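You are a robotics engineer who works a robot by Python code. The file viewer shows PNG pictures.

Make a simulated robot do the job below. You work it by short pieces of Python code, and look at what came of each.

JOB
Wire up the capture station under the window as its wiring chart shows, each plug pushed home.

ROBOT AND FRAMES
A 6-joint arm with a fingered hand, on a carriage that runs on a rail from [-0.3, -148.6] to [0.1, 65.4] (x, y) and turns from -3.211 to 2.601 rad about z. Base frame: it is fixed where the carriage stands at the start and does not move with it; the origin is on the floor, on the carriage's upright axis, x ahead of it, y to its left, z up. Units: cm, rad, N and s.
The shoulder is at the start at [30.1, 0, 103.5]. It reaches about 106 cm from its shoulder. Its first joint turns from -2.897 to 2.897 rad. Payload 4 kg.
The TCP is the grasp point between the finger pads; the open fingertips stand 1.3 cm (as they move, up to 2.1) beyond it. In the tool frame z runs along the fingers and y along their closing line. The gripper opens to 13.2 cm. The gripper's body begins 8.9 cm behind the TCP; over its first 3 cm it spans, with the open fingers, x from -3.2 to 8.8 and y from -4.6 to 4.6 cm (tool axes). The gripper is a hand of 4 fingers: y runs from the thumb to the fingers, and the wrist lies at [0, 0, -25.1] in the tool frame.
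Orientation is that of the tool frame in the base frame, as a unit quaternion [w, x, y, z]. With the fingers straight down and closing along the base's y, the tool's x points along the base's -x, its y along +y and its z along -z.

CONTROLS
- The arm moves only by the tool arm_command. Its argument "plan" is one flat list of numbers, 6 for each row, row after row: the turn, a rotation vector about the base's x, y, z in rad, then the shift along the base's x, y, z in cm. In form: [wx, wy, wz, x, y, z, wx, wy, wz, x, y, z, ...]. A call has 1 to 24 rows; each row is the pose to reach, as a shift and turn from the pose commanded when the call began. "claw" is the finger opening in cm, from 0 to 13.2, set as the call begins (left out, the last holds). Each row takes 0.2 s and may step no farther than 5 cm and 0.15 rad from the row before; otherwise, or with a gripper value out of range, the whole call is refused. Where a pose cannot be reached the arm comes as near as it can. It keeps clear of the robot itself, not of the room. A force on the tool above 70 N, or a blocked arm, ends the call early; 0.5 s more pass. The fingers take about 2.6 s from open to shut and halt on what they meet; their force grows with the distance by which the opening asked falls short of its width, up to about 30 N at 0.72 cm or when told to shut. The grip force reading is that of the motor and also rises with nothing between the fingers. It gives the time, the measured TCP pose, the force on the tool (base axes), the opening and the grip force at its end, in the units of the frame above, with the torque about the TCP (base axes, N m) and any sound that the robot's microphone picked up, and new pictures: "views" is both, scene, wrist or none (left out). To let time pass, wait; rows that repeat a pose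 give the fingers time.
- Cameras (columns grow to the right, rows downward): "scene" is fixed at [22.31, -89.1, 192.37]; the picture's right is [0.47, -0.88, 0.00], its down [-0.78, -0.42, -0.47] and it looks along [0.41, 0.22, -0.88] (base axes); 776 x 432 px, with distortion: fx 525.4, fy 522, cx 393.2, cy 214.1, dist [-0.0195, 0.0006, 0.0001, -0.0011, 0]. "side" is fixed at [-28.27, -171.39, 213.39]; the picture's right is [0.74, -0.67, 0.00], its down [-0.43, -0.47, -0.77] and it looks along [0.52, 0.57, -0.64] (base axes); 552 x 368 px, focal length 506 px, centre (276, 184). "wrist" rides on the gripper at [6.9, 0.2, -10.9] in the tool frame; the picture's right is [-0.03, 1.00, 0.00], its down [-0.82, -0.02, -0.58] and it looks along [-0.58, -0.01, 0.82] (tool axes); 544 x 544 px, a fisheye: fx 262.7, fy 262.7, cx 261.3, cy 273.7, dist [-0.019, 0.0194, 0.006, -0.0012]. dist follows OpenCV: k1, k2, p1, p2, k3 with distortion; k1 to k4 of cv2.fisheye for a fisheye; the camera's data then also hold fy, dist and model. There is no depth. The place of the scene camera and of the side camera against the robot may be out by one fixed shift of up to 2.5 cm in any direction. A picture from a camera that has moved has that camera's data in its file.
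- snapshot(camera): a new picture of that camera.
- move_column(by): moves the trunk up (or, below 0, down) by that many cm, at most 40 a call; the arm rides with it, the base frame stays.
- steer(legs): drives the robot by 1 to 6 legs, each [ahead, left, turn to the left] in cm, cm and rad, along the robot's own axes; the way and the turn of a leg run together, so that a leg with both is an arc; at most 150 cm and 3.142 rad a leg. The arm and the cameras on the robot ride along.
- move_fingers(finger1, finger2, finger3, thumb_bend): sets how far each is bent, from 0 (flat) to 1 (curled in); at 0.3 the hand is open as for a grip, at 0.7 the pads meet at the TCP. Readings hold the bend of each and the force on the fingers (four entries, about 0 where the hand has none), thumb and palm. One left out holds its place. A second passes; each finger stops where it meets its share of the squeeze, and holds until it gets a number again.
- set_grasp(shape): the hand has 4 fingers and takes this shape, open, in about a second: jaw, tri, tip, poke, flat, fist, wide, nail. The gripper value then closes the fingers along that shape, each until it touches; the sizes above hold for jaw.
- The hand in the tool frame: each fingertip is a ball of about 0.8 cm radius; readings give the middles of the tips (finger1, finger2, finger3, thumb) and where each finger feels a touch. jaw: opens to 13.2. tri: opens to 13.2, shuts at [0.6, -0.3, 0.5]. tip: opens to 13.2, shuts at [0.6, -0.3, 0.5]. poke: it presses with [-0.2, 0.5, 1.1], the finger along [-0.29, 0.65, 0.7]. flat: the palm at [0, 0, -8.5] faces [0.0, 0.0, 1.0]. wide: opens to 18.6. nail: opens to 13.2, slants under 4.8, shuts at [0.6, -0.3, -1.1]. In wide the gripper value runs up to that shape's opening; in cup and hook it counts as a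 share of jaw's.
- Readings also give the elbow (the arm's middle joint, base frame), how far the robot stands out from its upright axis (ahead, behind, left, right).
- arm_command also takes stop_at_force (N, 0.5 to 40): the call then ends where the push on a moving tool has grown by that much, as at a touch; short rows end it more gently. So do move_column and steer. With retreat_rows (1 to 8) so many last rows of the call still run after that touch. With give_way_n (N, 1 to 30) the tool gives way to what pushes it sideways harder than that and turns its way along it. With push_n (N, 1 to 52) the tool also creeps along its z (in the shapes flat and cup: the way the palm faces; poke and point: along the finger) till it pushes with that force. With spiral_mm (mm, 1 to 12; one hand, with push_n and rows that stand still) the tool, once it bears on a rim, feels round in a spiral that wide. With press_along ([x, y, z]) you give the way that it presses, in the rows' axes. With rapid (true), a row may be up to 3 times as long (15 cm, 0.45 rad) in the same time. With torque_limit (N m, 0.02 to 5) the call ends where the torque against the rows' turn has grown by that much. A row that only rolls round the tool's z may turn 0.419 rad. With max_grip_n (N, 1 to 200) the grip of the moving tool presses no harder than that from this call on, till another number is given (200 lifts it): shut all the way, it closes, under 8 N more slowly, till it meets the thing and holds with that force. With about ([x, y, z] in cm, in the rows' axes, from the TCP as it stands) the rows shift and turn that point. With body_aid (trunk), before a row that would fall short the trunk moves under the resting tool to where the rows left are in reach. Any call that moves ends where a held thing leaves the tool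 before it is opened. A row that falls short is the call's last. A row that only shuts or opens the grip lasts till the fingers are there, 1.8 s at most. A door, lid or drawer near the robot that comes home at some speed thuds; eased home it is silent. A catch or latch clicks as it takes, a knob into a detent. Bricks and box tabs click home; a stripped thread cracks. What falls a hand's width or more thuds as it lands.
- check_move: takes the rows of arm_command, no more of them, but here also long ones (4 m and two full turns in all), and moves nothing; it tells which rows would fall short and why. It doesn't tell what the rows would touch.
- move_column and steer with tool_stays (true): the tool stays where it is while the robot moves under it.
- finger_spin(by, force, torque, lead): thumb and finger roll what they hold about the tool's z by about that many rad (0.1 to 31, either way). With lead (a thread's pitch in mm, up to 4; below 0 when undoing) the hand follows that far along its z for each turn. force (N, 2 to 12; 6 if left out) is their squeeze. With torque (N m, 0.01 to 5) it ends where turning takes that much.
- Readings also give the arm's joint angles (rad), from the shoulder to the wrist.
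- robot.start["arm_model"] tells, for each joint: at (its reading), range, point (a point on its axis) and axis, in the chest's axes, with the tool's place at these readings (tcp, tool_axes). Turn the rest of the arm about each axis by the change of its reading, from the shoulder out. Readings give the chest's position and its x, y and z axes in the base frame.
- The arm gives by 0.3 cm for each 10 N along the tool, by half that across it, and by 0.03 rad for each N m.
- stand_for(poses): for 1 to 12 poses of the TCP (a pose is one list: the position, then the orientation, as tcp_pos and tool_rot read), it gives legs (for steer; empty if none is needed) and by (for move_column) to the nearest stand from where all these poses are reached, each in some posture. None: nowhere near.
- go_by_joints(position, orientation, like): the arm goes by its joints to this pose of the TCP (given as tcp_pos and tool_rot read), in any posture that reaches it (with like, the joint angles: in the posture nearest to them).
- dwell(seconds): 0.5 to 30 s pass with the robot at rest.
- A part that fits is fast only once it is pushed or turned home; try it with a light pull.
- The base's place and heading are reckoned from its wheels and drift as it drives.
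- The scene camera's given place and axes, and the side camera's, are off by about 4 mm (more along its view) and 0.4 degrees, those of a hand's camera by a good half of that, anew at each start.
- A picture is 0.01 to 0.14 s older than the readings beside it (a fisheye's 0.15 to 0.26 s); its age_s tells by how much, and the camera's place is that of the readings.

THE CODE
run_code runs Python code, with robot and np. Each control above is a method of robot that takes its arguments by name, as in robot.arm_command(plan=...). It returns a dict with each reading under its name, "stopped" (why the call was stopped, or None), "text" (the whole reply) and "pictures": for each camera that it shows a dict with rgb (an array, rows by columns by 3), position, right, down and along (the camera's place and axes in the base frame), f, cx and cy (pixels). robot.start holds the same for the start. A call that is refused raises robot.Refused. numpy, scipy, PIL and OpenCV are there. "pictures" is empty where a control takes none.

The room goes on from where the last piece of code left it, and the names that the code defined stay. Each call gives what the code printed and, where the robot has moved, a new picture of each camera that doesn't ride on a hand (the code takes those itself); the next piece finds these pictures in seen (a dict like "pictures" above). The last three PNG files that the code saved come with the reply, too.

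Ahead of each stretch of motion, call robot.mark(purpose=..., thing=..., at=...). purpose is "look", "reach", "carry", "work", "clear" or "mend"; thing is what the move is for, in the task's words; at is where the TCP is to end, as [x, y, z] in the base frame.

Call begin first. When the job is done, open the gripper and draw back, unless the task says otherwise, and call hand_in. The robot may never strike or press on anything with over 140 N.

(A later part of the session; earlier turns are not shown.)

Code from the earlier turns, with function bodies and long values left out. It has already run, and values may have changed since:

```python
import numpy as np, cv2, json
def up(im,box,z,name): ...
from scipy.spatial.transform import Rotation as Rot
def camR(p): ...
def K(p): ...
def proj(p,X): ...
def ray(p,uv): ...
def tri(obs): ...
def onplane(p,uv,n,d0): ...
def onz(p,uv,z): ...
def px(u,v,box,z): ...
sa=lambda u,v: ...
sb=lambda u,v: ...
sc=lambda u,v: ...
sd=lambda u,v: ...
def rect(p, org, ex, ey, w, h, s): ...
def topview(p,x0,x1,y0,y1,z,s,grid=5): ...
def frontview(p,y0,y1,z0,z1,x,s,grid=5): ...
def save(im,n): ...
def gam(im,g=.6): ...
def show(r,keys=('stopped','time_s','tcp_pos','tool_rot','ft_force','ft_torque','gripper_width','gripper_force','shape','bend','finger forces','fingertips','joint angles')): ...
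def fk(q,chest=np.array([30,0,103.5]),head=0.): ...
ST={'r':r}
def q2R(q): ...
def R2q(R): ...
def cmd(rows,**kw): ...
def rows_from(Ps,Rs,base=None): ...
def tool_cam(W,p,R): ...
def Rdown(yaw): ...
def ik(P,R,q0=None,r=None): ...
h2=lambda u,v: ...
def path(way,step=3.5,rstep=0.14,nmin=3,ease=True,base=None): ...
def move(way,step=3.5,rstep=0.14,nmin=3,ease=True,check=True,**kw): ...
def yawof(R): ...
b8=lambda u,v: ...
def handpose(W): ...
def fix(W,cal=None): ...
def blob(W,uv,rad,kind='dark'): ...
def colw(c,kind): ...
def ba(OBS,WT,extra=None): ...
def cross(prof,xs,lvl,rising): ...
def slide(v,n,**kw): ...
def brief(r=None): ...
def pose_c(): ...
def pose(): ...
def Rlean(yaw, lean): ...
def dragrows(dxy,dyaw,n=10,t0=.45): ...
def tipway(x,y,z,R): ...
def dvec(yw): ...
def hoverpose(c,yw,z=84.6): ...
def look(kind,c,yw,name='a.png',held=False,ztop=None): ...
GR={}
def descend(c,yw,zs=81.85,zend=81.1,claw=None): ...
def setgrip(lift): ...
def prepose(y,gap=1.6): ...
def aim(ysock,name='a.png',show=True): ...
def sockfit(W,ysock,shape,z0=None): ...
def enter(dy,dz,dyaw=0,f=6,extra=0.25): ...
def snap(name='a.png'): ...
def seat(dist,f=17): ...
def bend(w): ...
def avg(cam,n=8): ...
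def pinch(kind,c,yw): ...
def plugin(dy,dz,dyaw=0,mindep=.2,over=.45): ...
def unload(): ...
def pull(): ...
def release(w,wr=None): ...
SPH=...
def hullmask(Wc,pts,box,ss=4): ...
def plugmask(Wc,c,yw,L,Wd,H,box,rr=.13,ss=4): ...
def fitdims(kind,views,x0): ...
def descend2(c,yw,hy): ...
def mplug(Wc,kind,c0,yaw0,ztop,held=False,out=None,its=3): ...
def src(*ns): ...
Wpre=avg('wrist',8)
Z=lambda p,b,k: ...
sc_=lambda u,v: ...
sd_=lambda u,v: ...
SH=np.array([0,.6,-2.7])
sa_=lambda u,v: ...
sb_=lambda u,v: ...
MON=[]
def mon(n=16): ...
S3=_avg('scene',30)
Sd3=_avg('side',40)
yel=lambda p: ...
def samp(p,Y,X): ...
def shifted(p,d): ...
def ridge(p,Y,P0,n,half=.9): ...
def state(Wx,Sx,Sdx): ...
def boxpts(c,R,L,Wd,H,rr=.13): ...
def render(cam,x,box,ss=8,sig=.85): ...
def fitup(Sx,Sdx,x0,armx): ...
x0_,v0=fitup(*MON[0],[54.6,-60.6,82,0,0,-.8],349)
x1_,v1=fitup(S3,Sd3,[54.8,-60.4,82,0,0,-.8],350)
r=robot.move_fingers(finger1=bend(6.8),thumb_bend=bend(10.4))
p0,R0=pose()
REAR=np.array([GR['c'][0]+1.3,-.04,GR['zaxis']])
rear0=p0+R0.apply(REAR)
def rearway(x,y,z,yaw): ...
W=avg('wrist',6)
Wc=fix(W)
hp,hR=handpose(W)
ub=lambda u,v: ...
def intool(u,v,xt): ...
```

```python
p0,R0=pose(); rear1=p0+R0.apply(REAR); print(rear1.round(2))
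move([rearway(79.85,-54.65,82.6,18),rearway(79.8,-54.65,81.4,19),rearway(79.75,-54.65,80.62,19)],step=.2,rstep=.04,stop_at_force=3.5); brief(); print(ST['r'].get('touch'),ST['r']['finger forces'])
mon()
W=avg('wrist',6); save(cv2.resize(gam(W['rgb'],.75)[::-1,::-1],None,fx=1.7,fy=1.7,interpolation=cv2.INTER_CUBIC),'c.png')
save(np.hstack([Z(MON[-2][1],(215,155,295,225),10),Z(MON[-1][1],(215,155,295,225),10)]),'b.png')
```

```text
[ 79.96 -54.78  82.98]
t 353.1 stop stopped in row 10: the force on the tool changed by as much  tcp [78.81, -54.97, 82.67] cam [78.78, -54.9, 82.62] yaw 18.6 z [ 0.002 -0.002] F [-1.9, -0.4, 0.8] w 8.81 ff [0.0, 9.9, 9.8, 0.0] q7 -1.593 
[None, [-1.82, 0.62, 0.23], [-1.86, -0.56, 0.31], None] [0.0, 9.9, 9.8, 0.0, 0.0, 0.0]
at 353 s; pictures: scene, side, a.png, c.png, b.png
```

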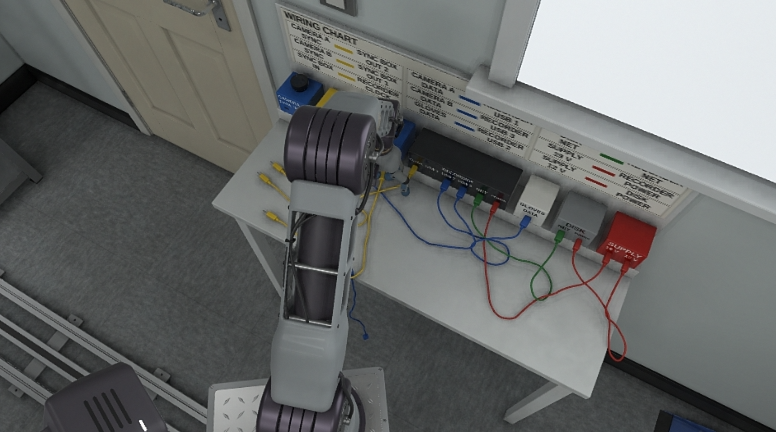

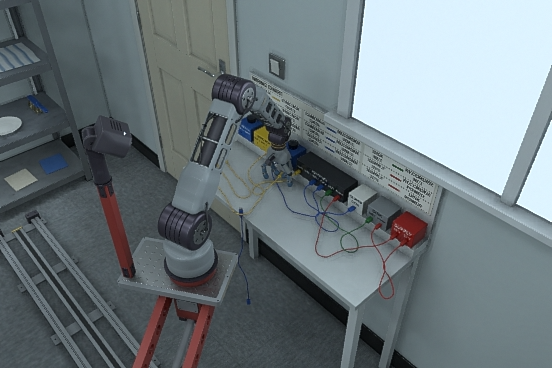

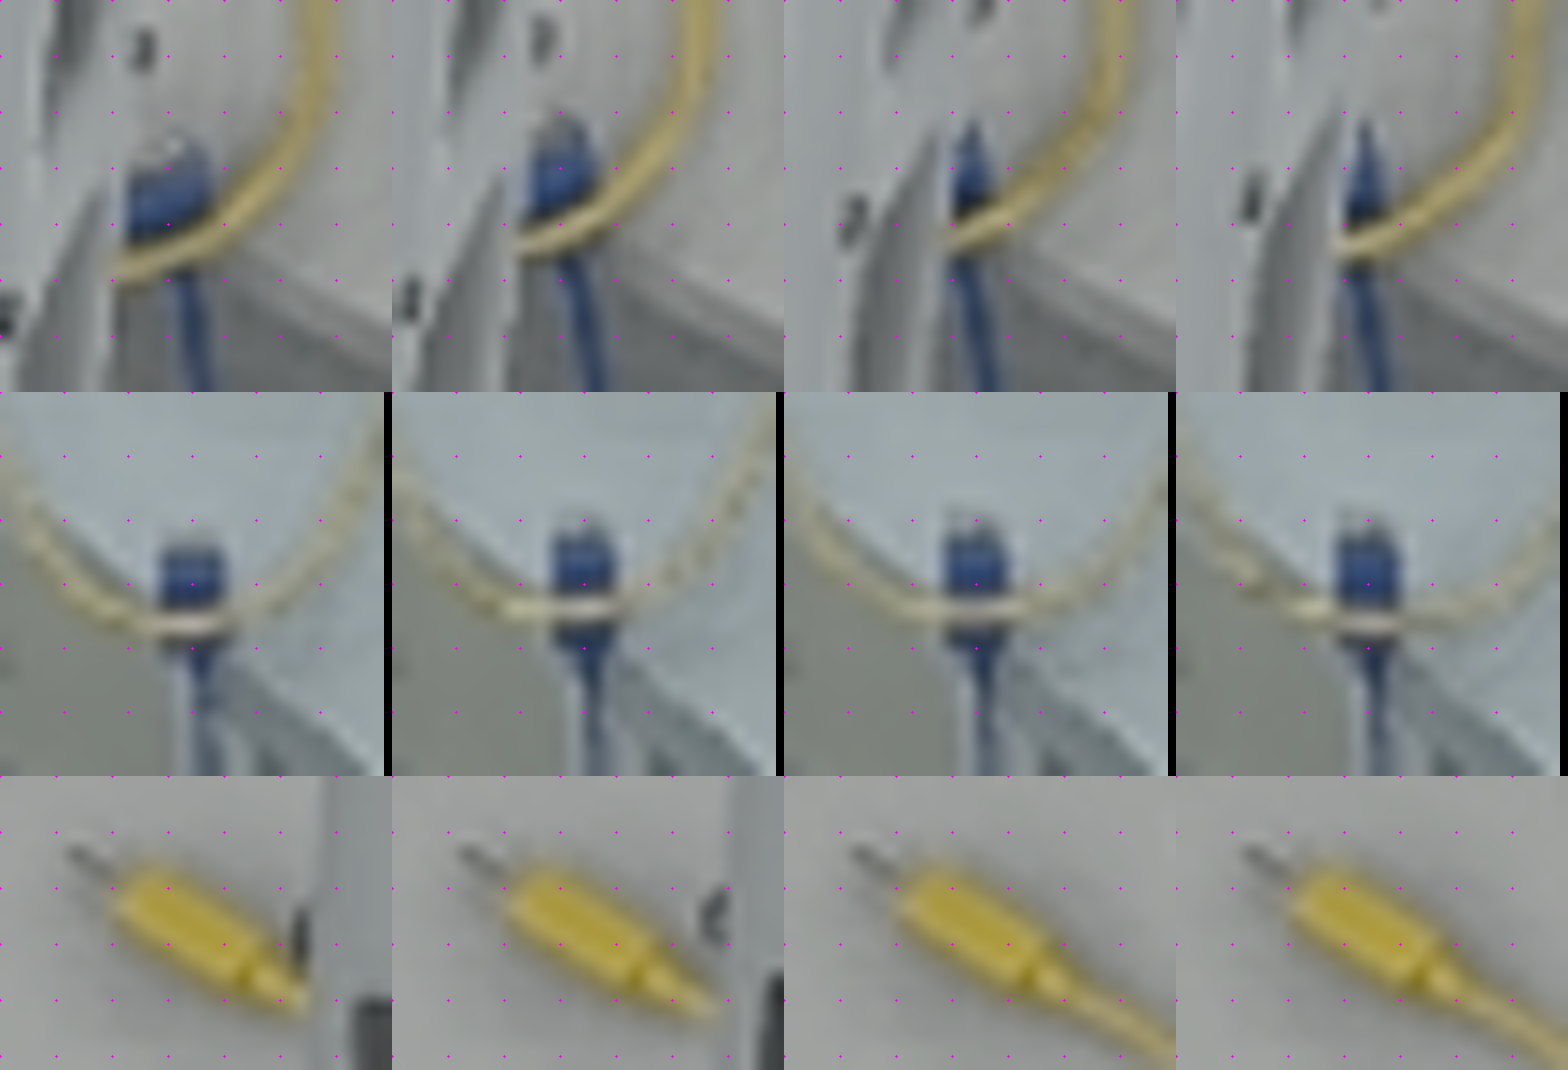

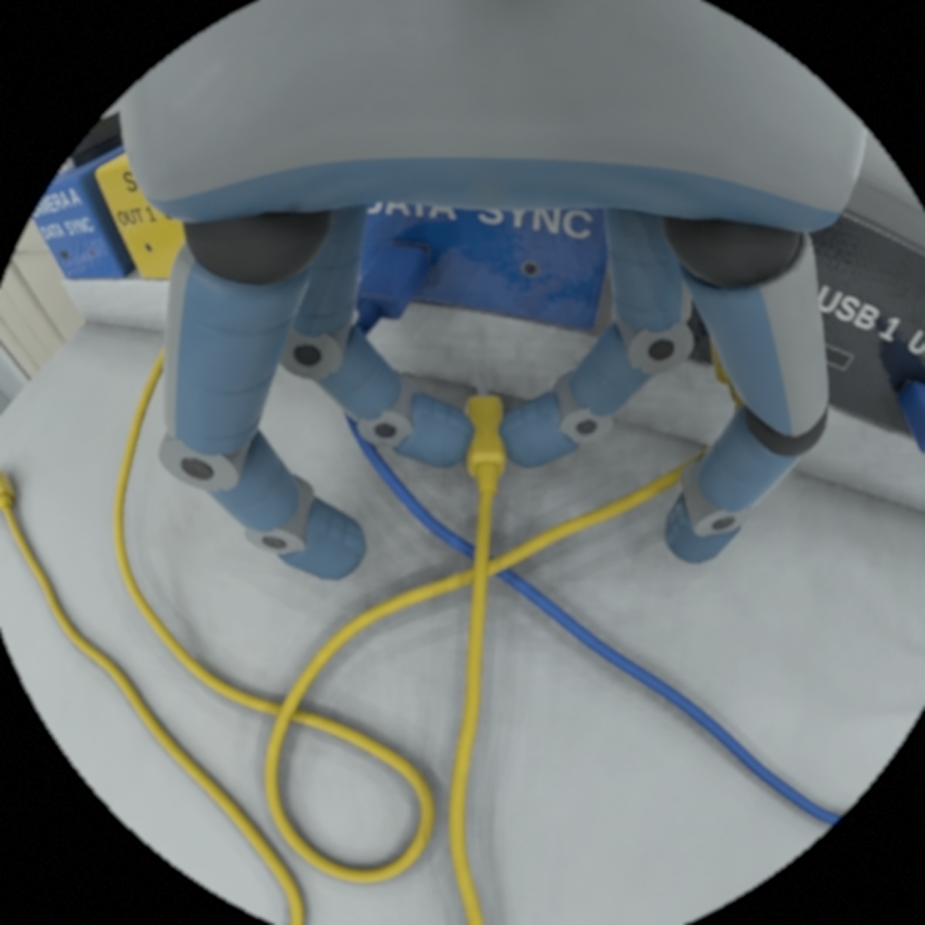

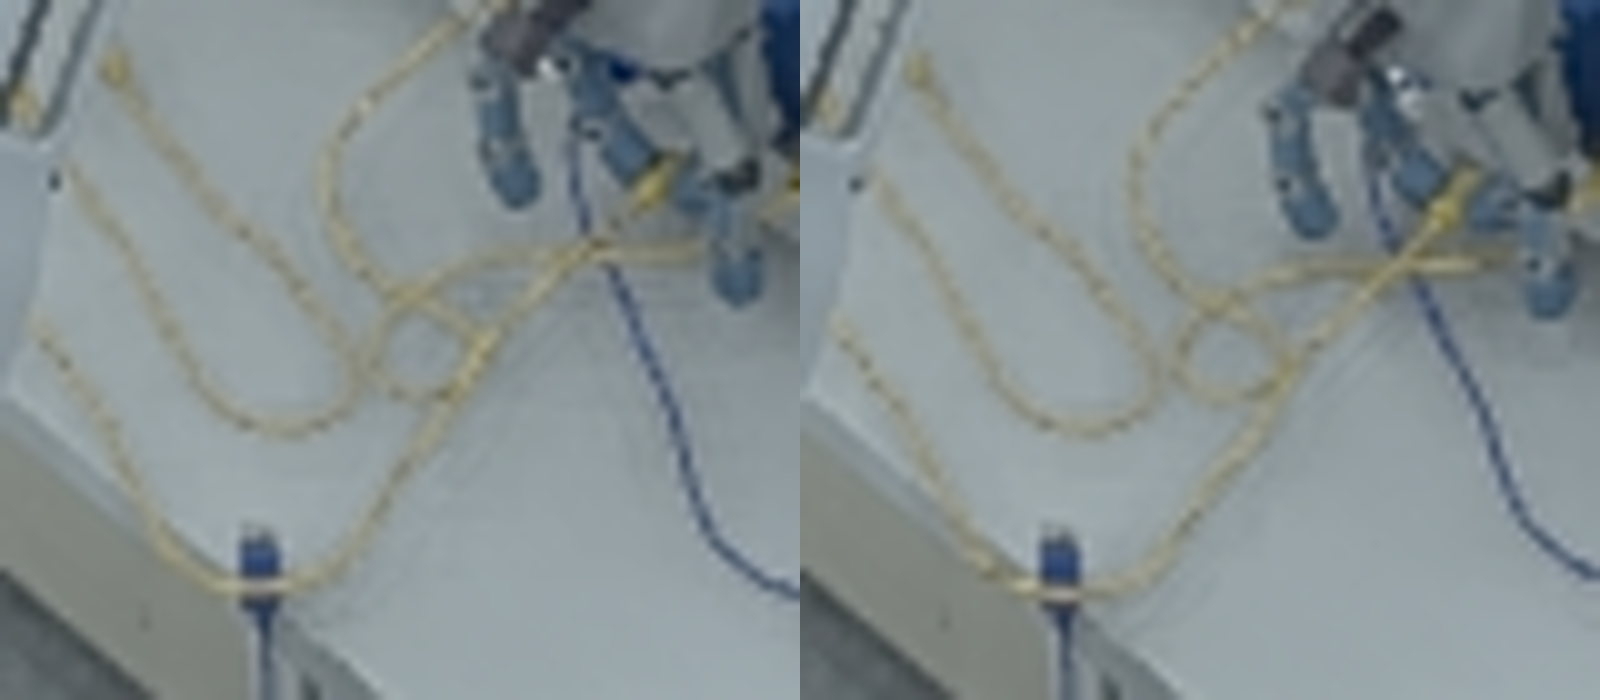

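```python
p0,R0=pose(); rear1=p0+R0.apply(REAR); print(rear1.round(2))
move([rearway(79.62,-54.7,81.4,20),rearway(79.6,-54.7,80.6,20)],step=.15,rstep=.04,stop_at_force=4.5); brief(); print(ST['r'].get('touch'),ST['r']['finger forces'])
mon()
W=avg('wrist',6); save(cv2.resize(gam(W['rgb'],.75)[::-1,::-1],None,fx=1.7,fy=1.7,interpolation=cv2.INTER_CUBIC),'c.png')
save(np.hstack([Z(MON[-2][1],(215,155,295,225),10),Z(MON[-1][1],(215,155,295,225),10)]),'b.png')
```

```text
[ 79.8  -54.64  81.81]
t 355.3 stop  tcp [78.6, -54.93, 81.6] cam [78.68, -54.98, 81.4] yaw 20.0 z [-0.006 -0.001] F [-0.3, -0.4, 4.9] w 8.88 ff [0.1, 9.9, 10.0, 0.0] q7 -1.623 
[None, [-1.79, 0.56, 0.23], [-1.81, -0.64, 0.36], None] [0.1, 9.9, 10.0, 0.0, 0.1, 0.0]
at 355 s; pictures: scene, side, a.png, c.png, b.png
```

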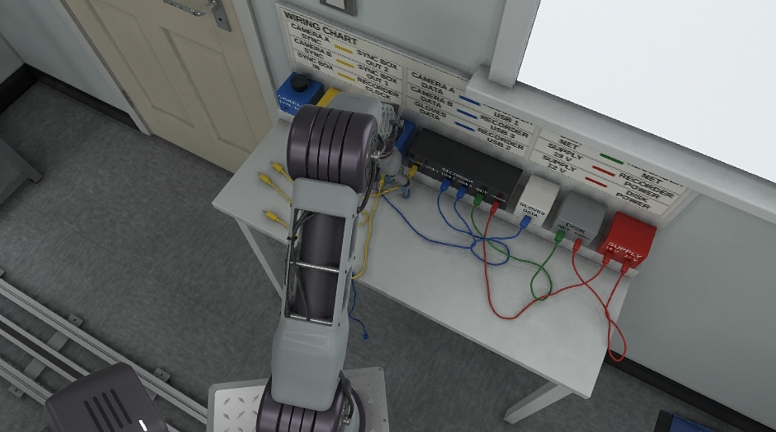

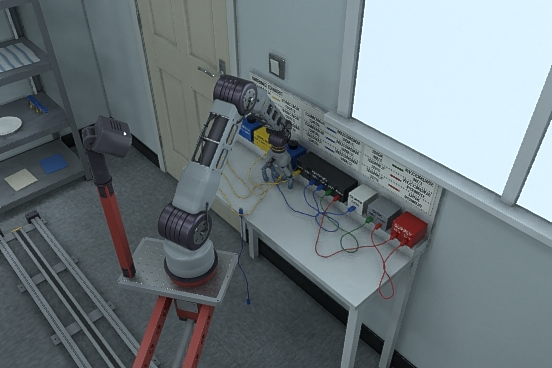

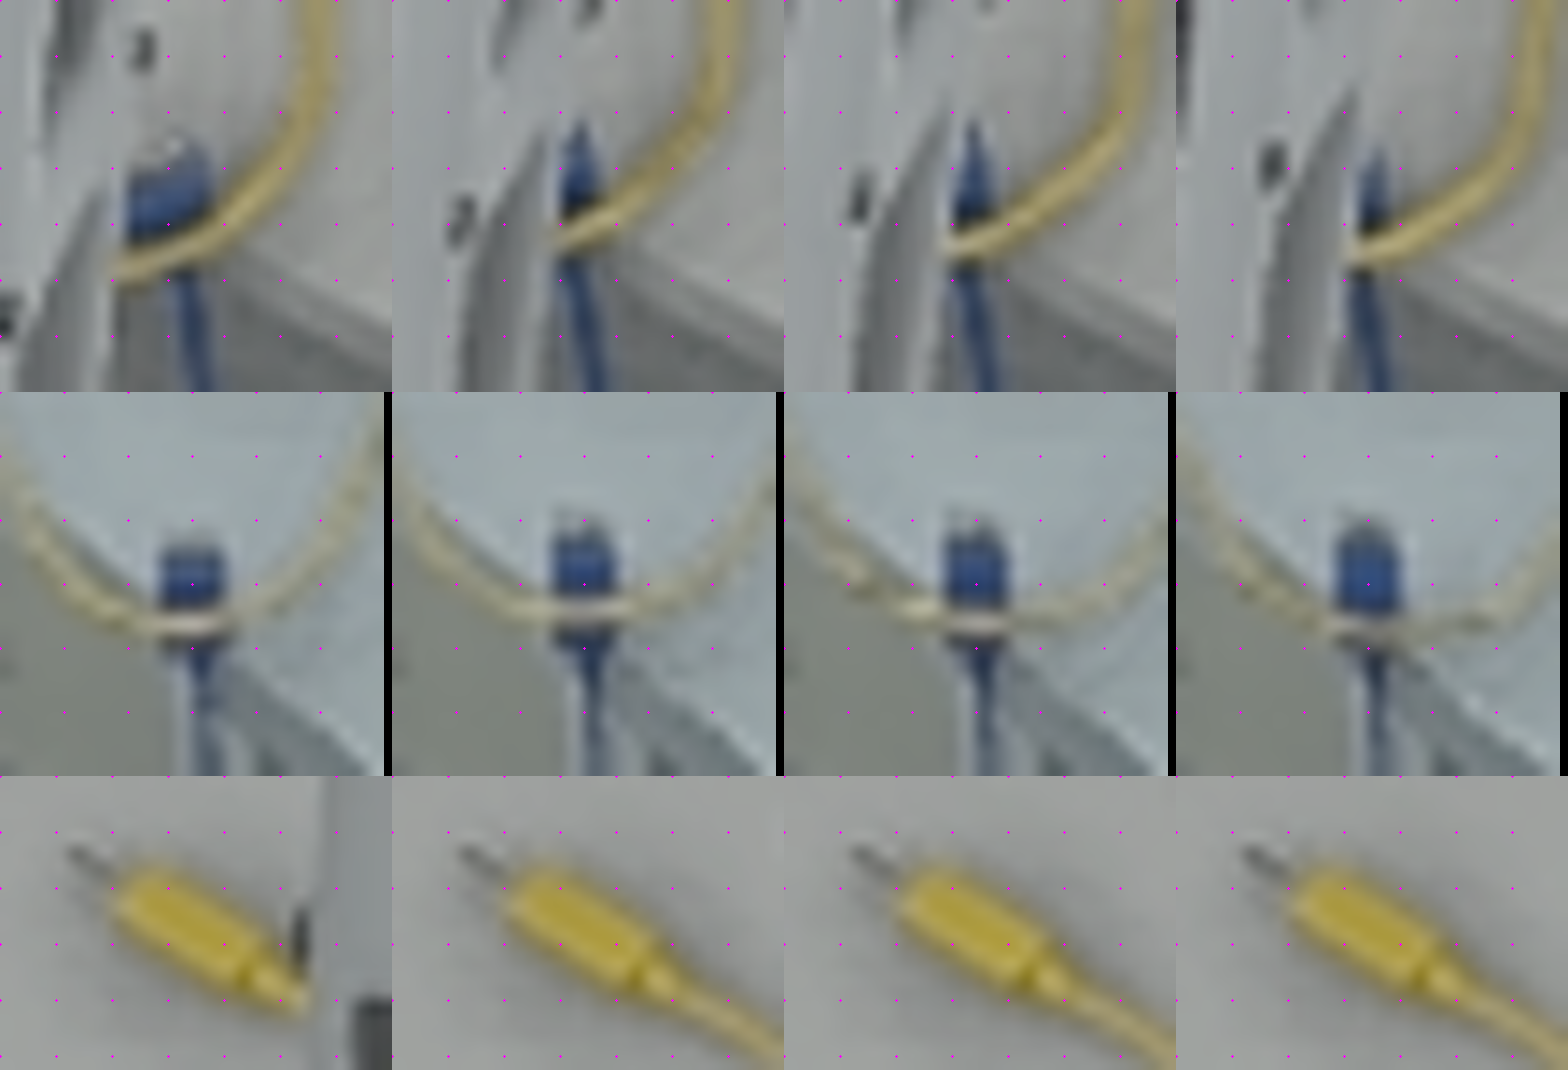

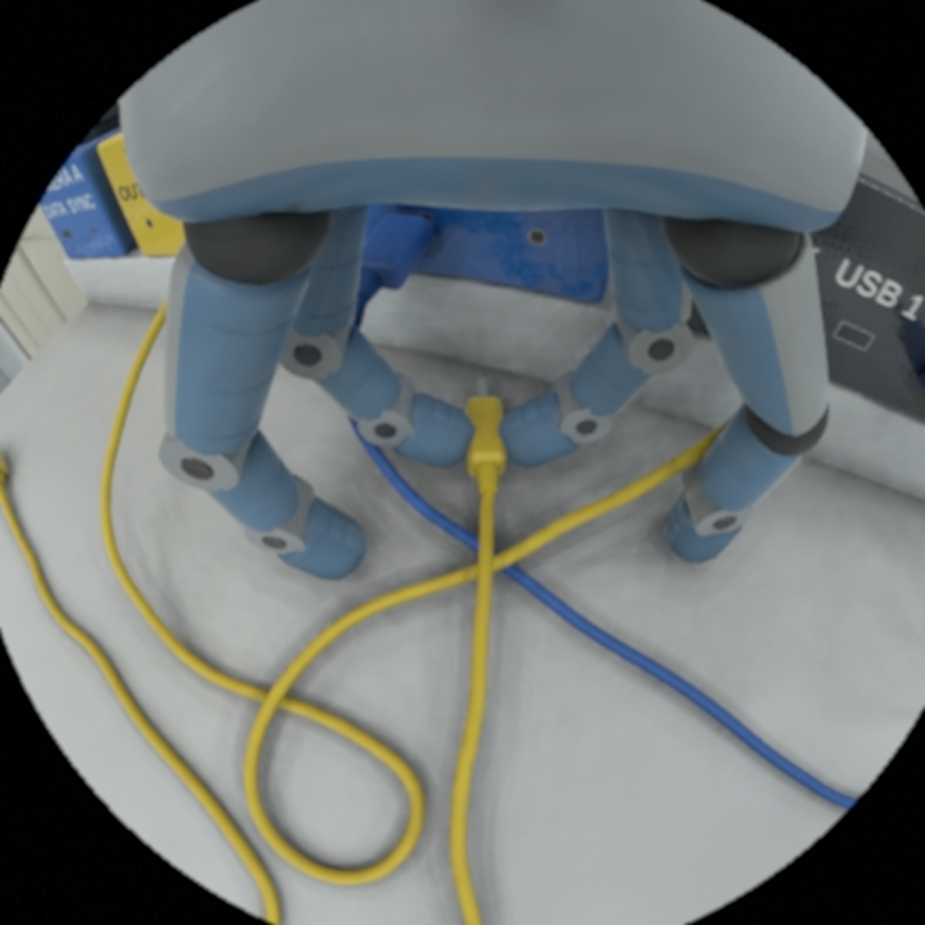

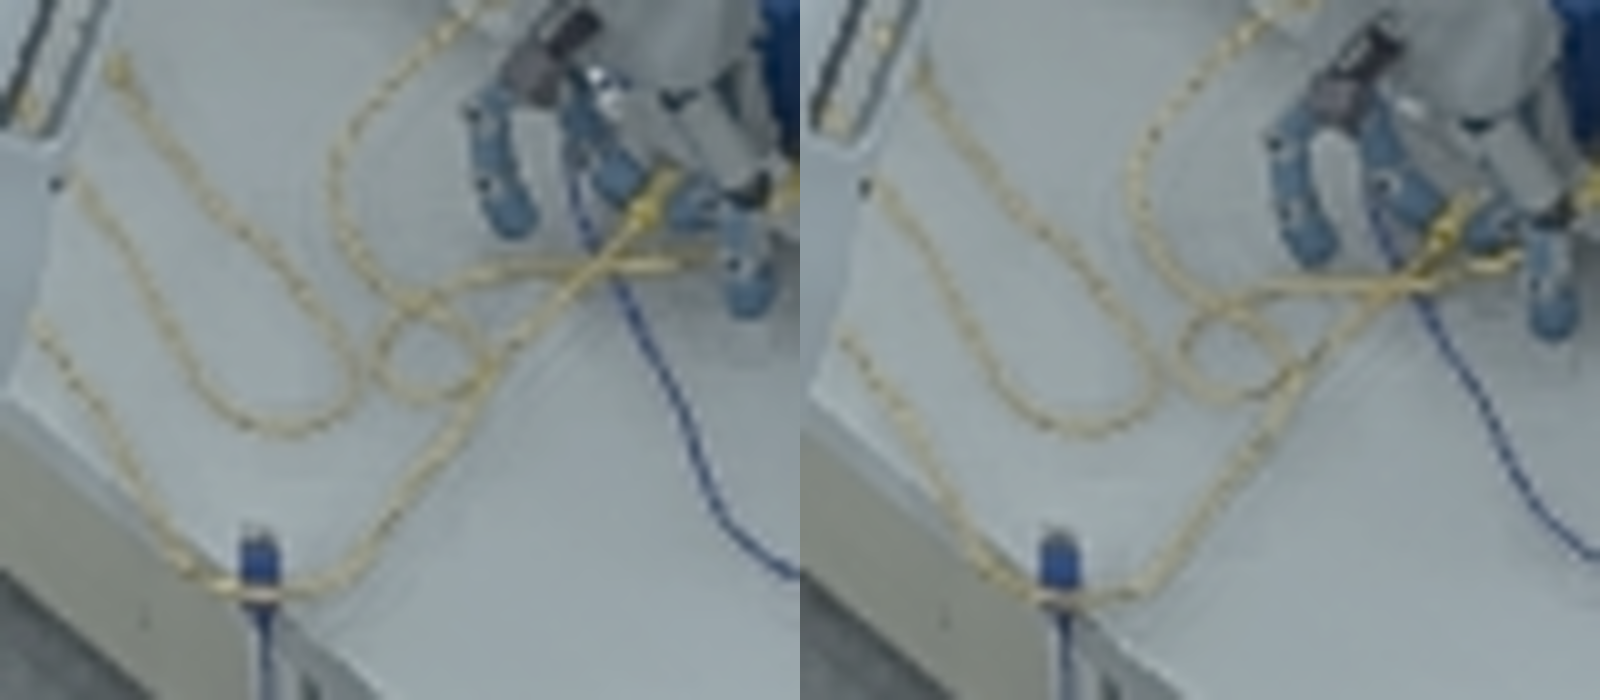

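```python
YP=pose()
robot.mark(purpose='mend',thing='let go of the yellow plug for the moment',at=[78.2,-55.1,89])
release(1.9)
p0,R0=pose()
move([(p0+[-.1,0,2],R0),(p0+[-.4,-.1,5],R0),(p0+[-1.5,-.3,8],R0)],step=1.1); brief()
mon()
W=avg('wrist',6); save(cv2.resize(gam(W['rgb'],.75)[::-1,::-1],None,fx=1.7,fy=1.7,interpolation=cv2.INTER_CUBIC),'c.png')
for lean in (0,-5,-8):
    R=Rlean(np.radians(40),np.radians(lean))
    for z in (86,81.7):
        P=np.array([54.9,-60.4,z])-R.apply([-1.8,0,.35])
        rows=rows_from([P],[R]); print(lean,z,P.round(1),robot.check_move(plan=rows.ravel().tolist())['text'][:200])
```

```text
t 356.6 stop  tcp [78.57, -54.91, 81.6] cam [78.65, -54.96, 81.39] yaw 20.0 z [-0.006 -0.001] F [0.33, -2.04, 4.01] w 8.88 ff [0.0, 0.0, 0.1, 0.0] q7 -1.623 
[[1.79, 4.28, 0.53], [-1.74, 1.71, 0.51], [-1.76, -1.83, 0.5], [1.8, -6.07, 0.46]]
t 358.6 stop  tcp [77.11, -55.23, 89.34] cam [77.21, -55.24, 89.22] yaw 20.1 z [-0.008 -0.003] F [-0.2, 0.9, -0.6] w 8.86 ff [0.0, 0.0, 0.0, 0.1] q7 -1.62 
0 86 [ 53.5 -61.6  86.4] every row is in reach
fingertips at the last pose, as now bent (base frame): [[49.3, -59.4, 85.9], [53.7, -59.0, 85.9], [56.0, -61.8, 85.8], [56.0, -67.4, 85.9]]
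0 81.7 [ 53.5 -61.6  82. ] every row is in reach
fingertips at the last pose, as now bent (base frame): [[49.3, -59.4, 81.6], [53.7, -59.0, 81.6], [56.0, -61.8, 81.5], [56.0, -67.4, 81.6]]
-5 86 [ 53.5 -61.5  86.5] every row is in reach
fingertips at the last pose, as now bent (base frame): [[49.3, -59.4, 86.2], [53.7, -59.0, 85.9], [56.0, -61.8, 85.8], [56.0, -67.4, 86.3]]
-5 81.7 [ 53.5 -61.5  82.2] every row is in reach
fingertips at the last pose, as now bent (base frame): [[49.3, -59.4, 81.9], [53.7, -59.0, 81.6], [56.0, -61.8, 81.5], [56.0, -67.4, 82.0]]
-8 86 [ 53.6 -61.5  86.6] every row is in reach
fingertips at the last pose, as now bent (base frame): [[49.3, -59.4, 86.4], [53.7, -59.1, 85.9], [56.0, -61.8, 85.8], [56.0, -67.4, 86.4]]
-8 81.7 [ 53.6 -61.5  82.3] every row is in reach
fingertips at the last pose, as now bent (base frame): [[49.3, -59.4, 82.1], [53.7, -59.1, 81.6], [56.0, -61.8, 81.5], [56.0, -67.4, 82.1]]
at 359 s; pictures: scene, side, a.png, c.png
```

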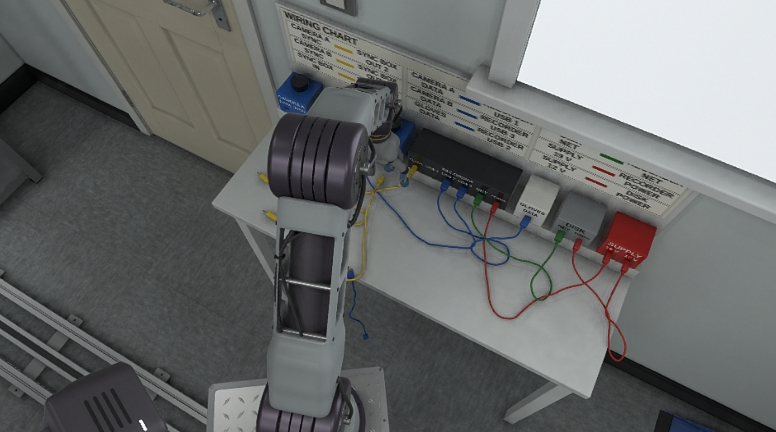

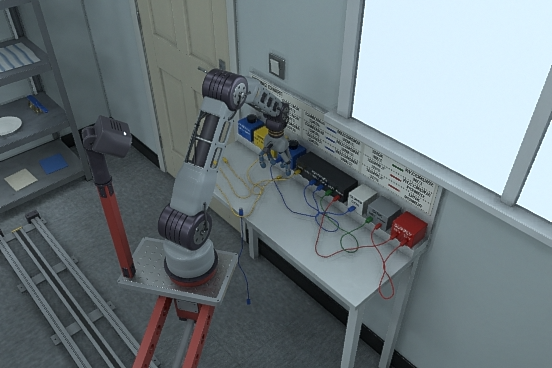

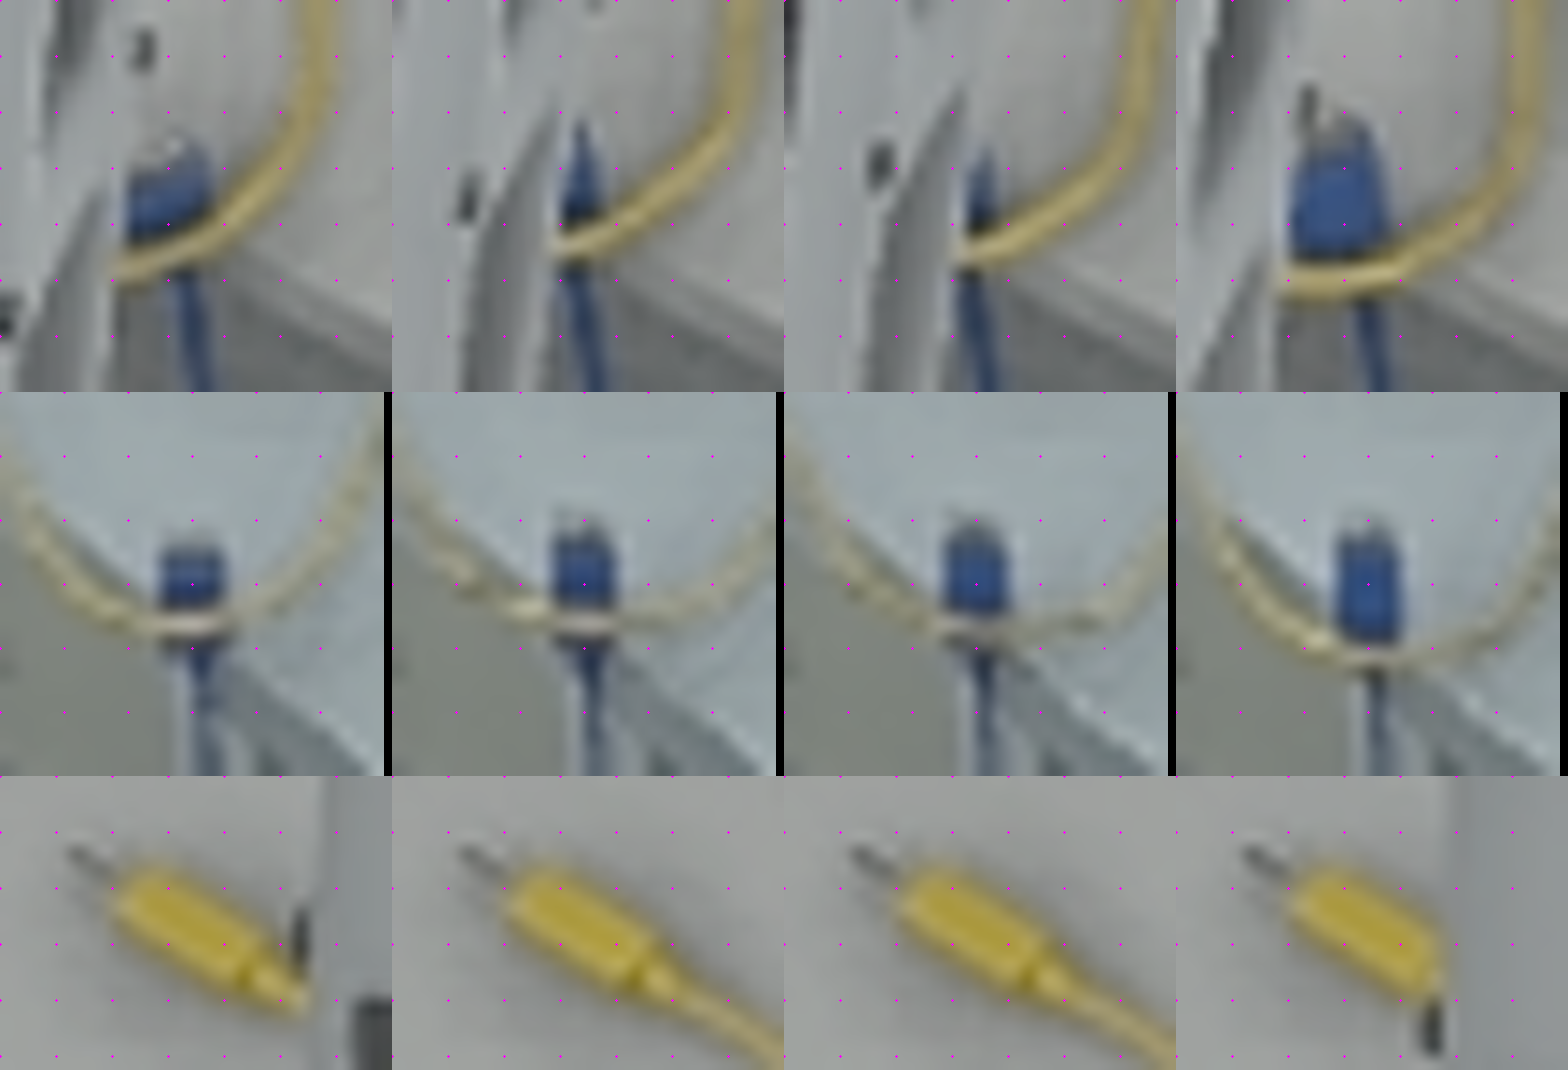

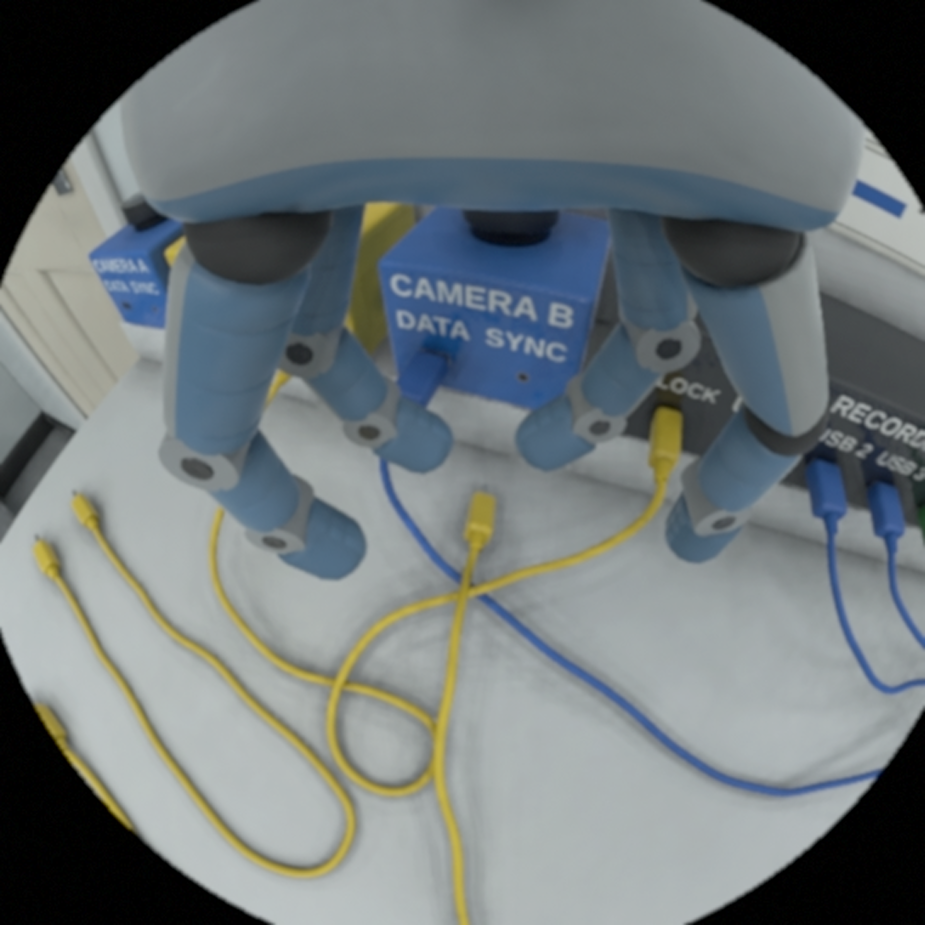

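```python
robot.mark(purpose='mend',thing='reach the blue plug standing on the table edge',at=[53.5,-61.6,82.1])
R=Rdown(np.radians(38))
move([(np.array([60.0,-56.8,88.5]),R)],step=3.2,claw=3.2); brief()
Wt=avg('wrist',10); Wc=fix(Wt)
save(cv2.resize(gam(Wt['rgb'],.75)[::-1,::-1],None,fx=1.7,fy=1.7,interpolation=cv2.INTER_CUBIC),'c.png')
save(gam(topview(Wc,51,59,-64.5,-56.5,82.7,110,1),.65),'a.png'); print(Wc['position'])
```

```text
t 360.3 stop  tcp [60.02, -56.83, 88.59] cam [59.94, -56.81, 88.65] yaw 37.8 z [ 0.004 -0.001] F [0.0, 0.2, -0.7] w 3.13 ff [0.0, 0.0, 0.0, 0.0] q7 -1.833 
[ 54.19140925 -60.84396837  99.54396749]
at 360 s; pictures: scene, side, c.png, a.png
```

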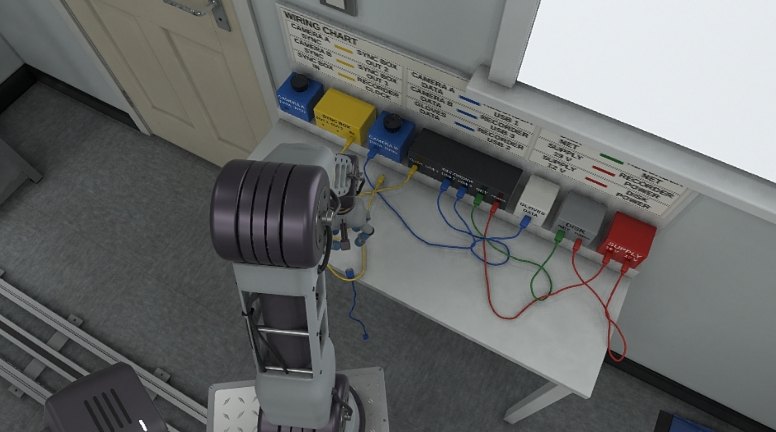

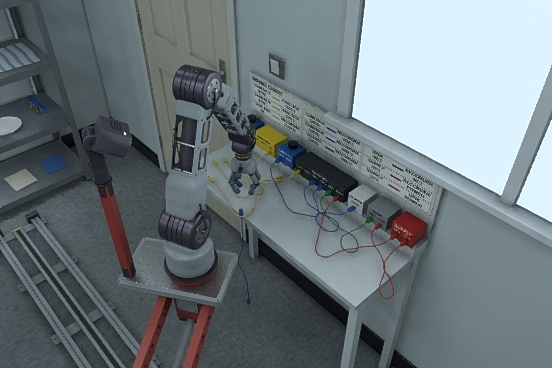

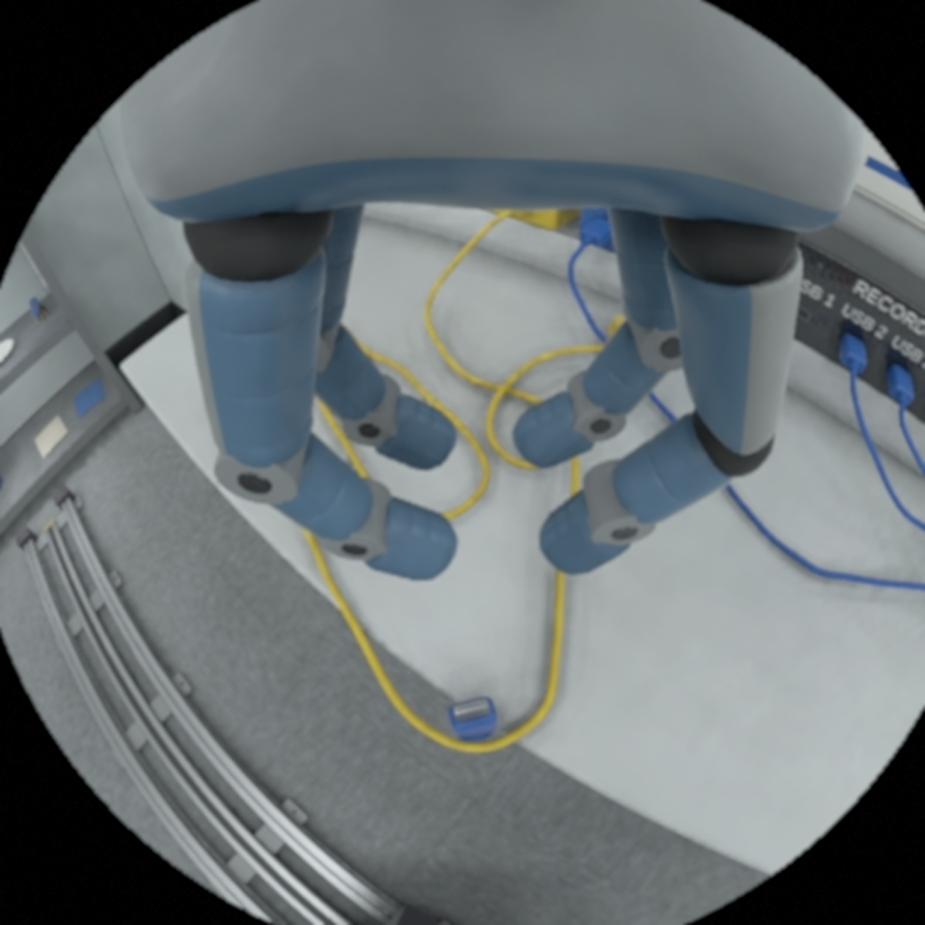

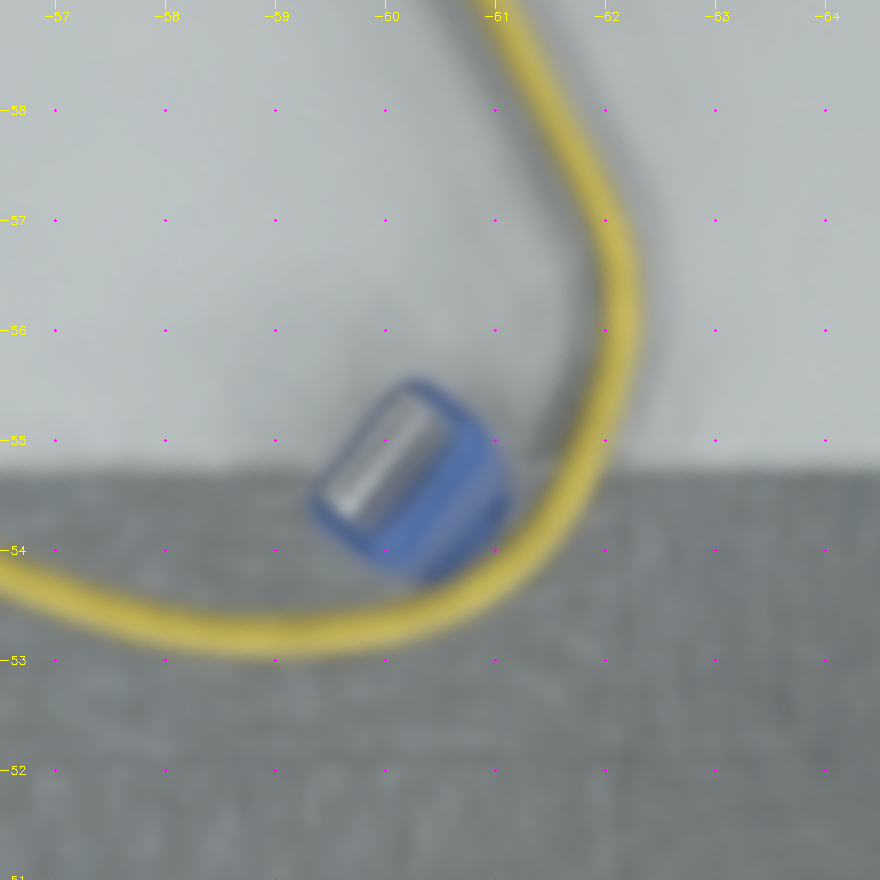

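```python
yw=np.radians(51); R=Rdown(yw); PC=np.array([54.58,-60.27,81.6])
P=PC-R.apply([-1.8,0,.35])
move([(P+[.8,.6,4.8],R),(P+[0,0,3.2],R)],step=1.8); brief()
Wh=avg('wrist',10); Wc=fix(Wh)
def drawbox(Wx,c,axis,wide,name=None,k=12,half=30):
    Wc=fix(Wx); a=np.array(axis,float); a/=np.linalg.norm(a); w=np.array([np.cos(wide),np.sin(wide),0]); w-=a*(w@a); w/=np.linalg.norm(w); t=np.cross(a,w)
    u0,v0=proj(Wc,c)[0].round().astype(int); im=cv2.resize(gam(Wx['rgb'],.65)[v0-half:v0+half,u0-half:u0+half],None,fx=k,fy=k,interpolation=cv2.INTER_CUBIC)
    for cc,(l,ww,hh),col in((c,(2.7,1.62,.88),(255,0,255)),(c+1.885*a,(1.07,1.22,.46),(0,255,255))):
        V={(i,j,m):cc+i*l/2*a+j*ww/2*w+m*hh/2*t for i in(-1,1) for j in(-1,1) for m in(-1,1)}
        for p in V:
            for ax in range(3):
                if p[ax]<0:
                    q=list(p); q[ax]=1; uv=(proj(Wc,[V[p],V[tuple(q)]])-[u0-half,v0-half]+.5)*k
                    cv2.line(im,tuple(uv[0].astype(int)),tuple(uv[1].astype(int)),col,1)
    return im[::-1,::-1]
cb=np.array([54.55,-60.3,81.4])
save(np.hstack([drawbox(Wt,cb,[.125,.12,1],np.radians(-39)),drawbox(Wh,cb,[.125,.12,1],np.radians(-39))]),'a.png')
save(cv2.resize(gam(Wh['rgb'],.75)[::-1,::-1],None,fx=1.7,fy=1.7,interpolation=cv2.INTER_CUBIC),'c.png')
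```

```text
t 361.9 stop  tcp [53.34, -61.67, 85.1] cam [53.34, -61.77, 84.96] yaw 50.8 z [-0.004 -0.002] F [-0.3, 0.9, -0.2] w 3.27 ff [0.0, 0.0, 0.0, 0.1] q7 -2.126
at 362 s; pictures: scene, side, a.png, c.png
```

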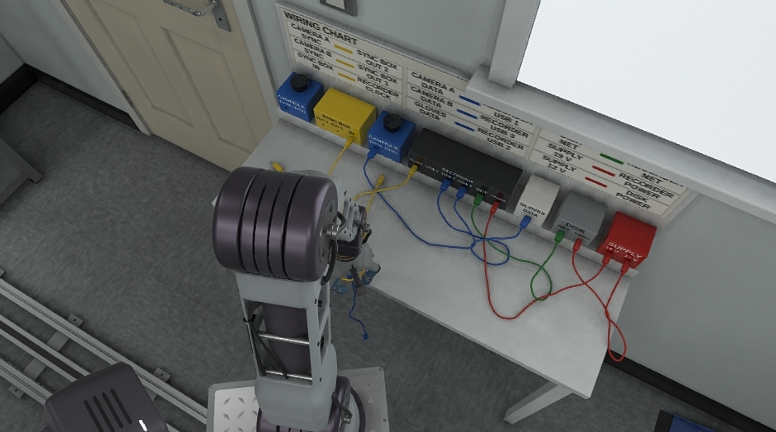

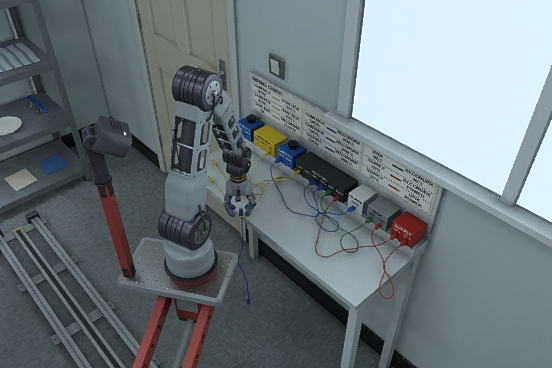

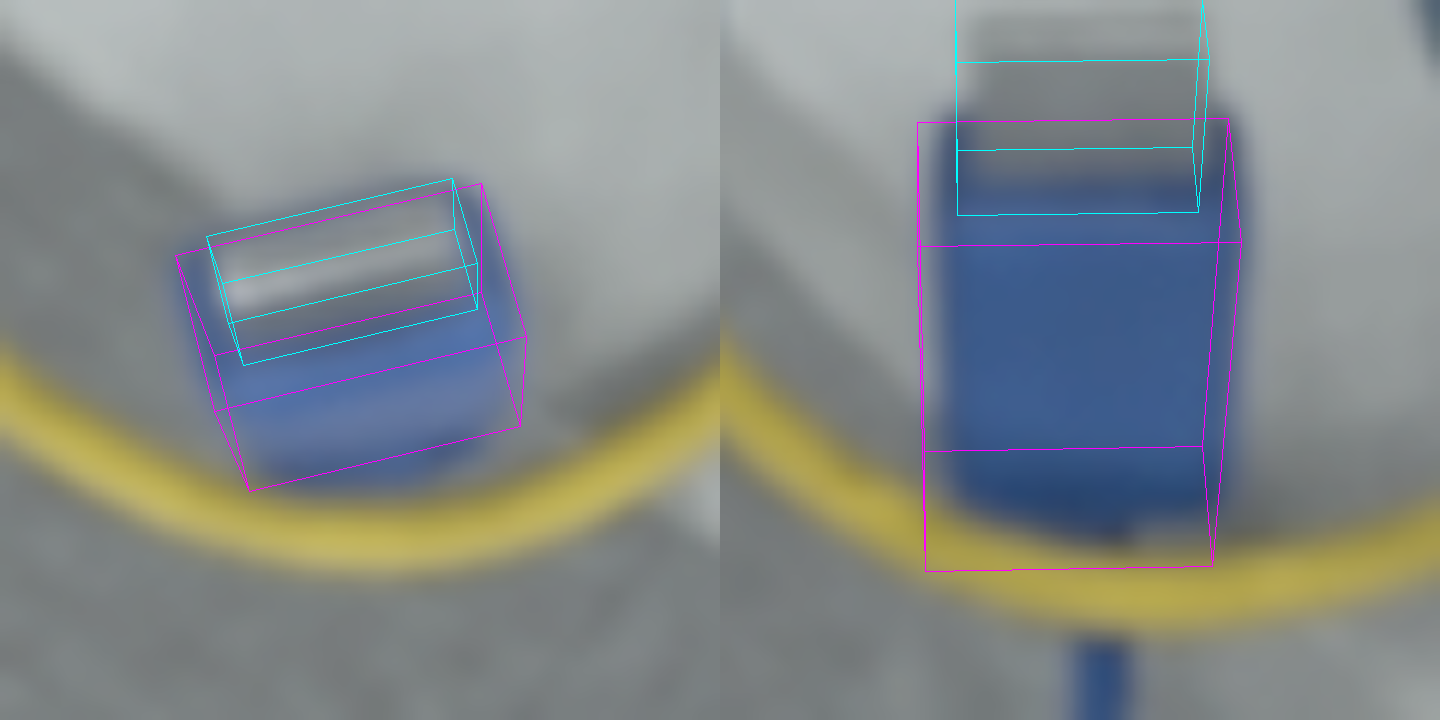

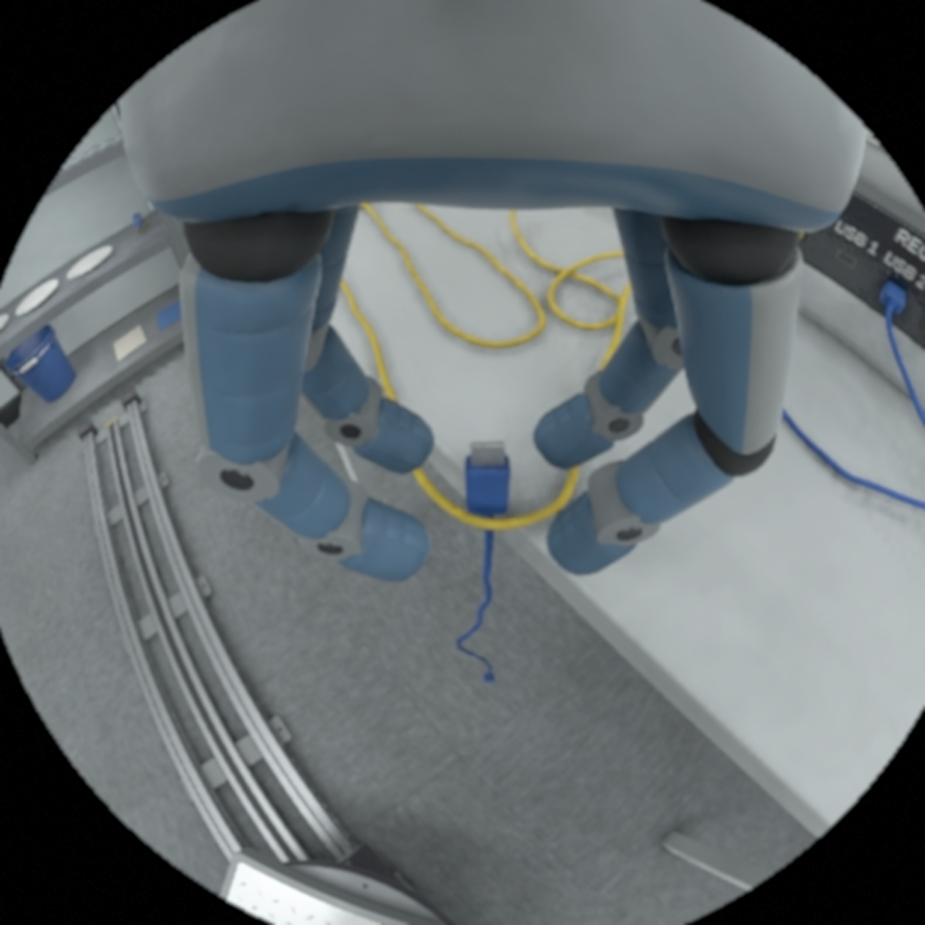

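```python
wv=np.array([np.cos(np.radians(-39)),np.sin(np.radians(-39)),0])
P=PC+.16*wv+.05*dvec(yw)+[0,0,.05]-R.apply([-1.8,0,.35])
move([(P+[0,0,1.2],R),(P,R)],step=.5); brief()
Wa=avg('wrist',4); hp,hR=handpose(Wa); print('plug in tool',hR.inv().apply(cb+.085*wv-hp).round(2))
save(cv2.resize(gam(Wa['rgb'],.6)[230:360,195:325][::-1,::-1],None,fx=6,fy=6,interpolation=cv2.INTER_CUBIC),'a.png')
r=robot.move_fingers(finger2=0.85,finger3=0.85); ST['r']=r; brief(); print(r['fingertips'],r.get('touch'))
Wb=avg('wrist',6)
save(cv2.resize(gam(Wb['rgb'],.6)[230:360,195:325][::-1,::-1],None,fx=6,fy=6,interpolation=cv2.INTER_CUBIC),'b.png')
```

```text
t 363.6 stop  tcp [53.68, -61.74, 82.04] cam [53.71, -61.72, 81.97] yaw 50.8 z [-0.004 -0.002] F [0.0, 0.7, 0.6] w 3.27 ff [0.0, 0.1, 0.0, 0.0] q7 -2.128 
plug in tool [-1.65  0.15  0.6 ]
t 364.5 stop  tcp [53.68, -61.75, 82.05] cam [53.71, -61.72, 81.98] yaw 50.8 z [-0.004 -0.002] F [-0.13, 0.1, -0.07] w 3.3 ff [0.0, 10.2, 10.0, 0.0] q7 -2.128 
[[1.78, 2.4, 0.52], [-1.81, 1.36, 0.32], [-1.81, -1.34, 0.19], [1.76, -2.33, 0.52]] [None, [-1.85, 0.95, 0.29], [-1.77, -0.79, 0.23], None]
at 365 s; pictures: scene, side, a.png, b.png
```

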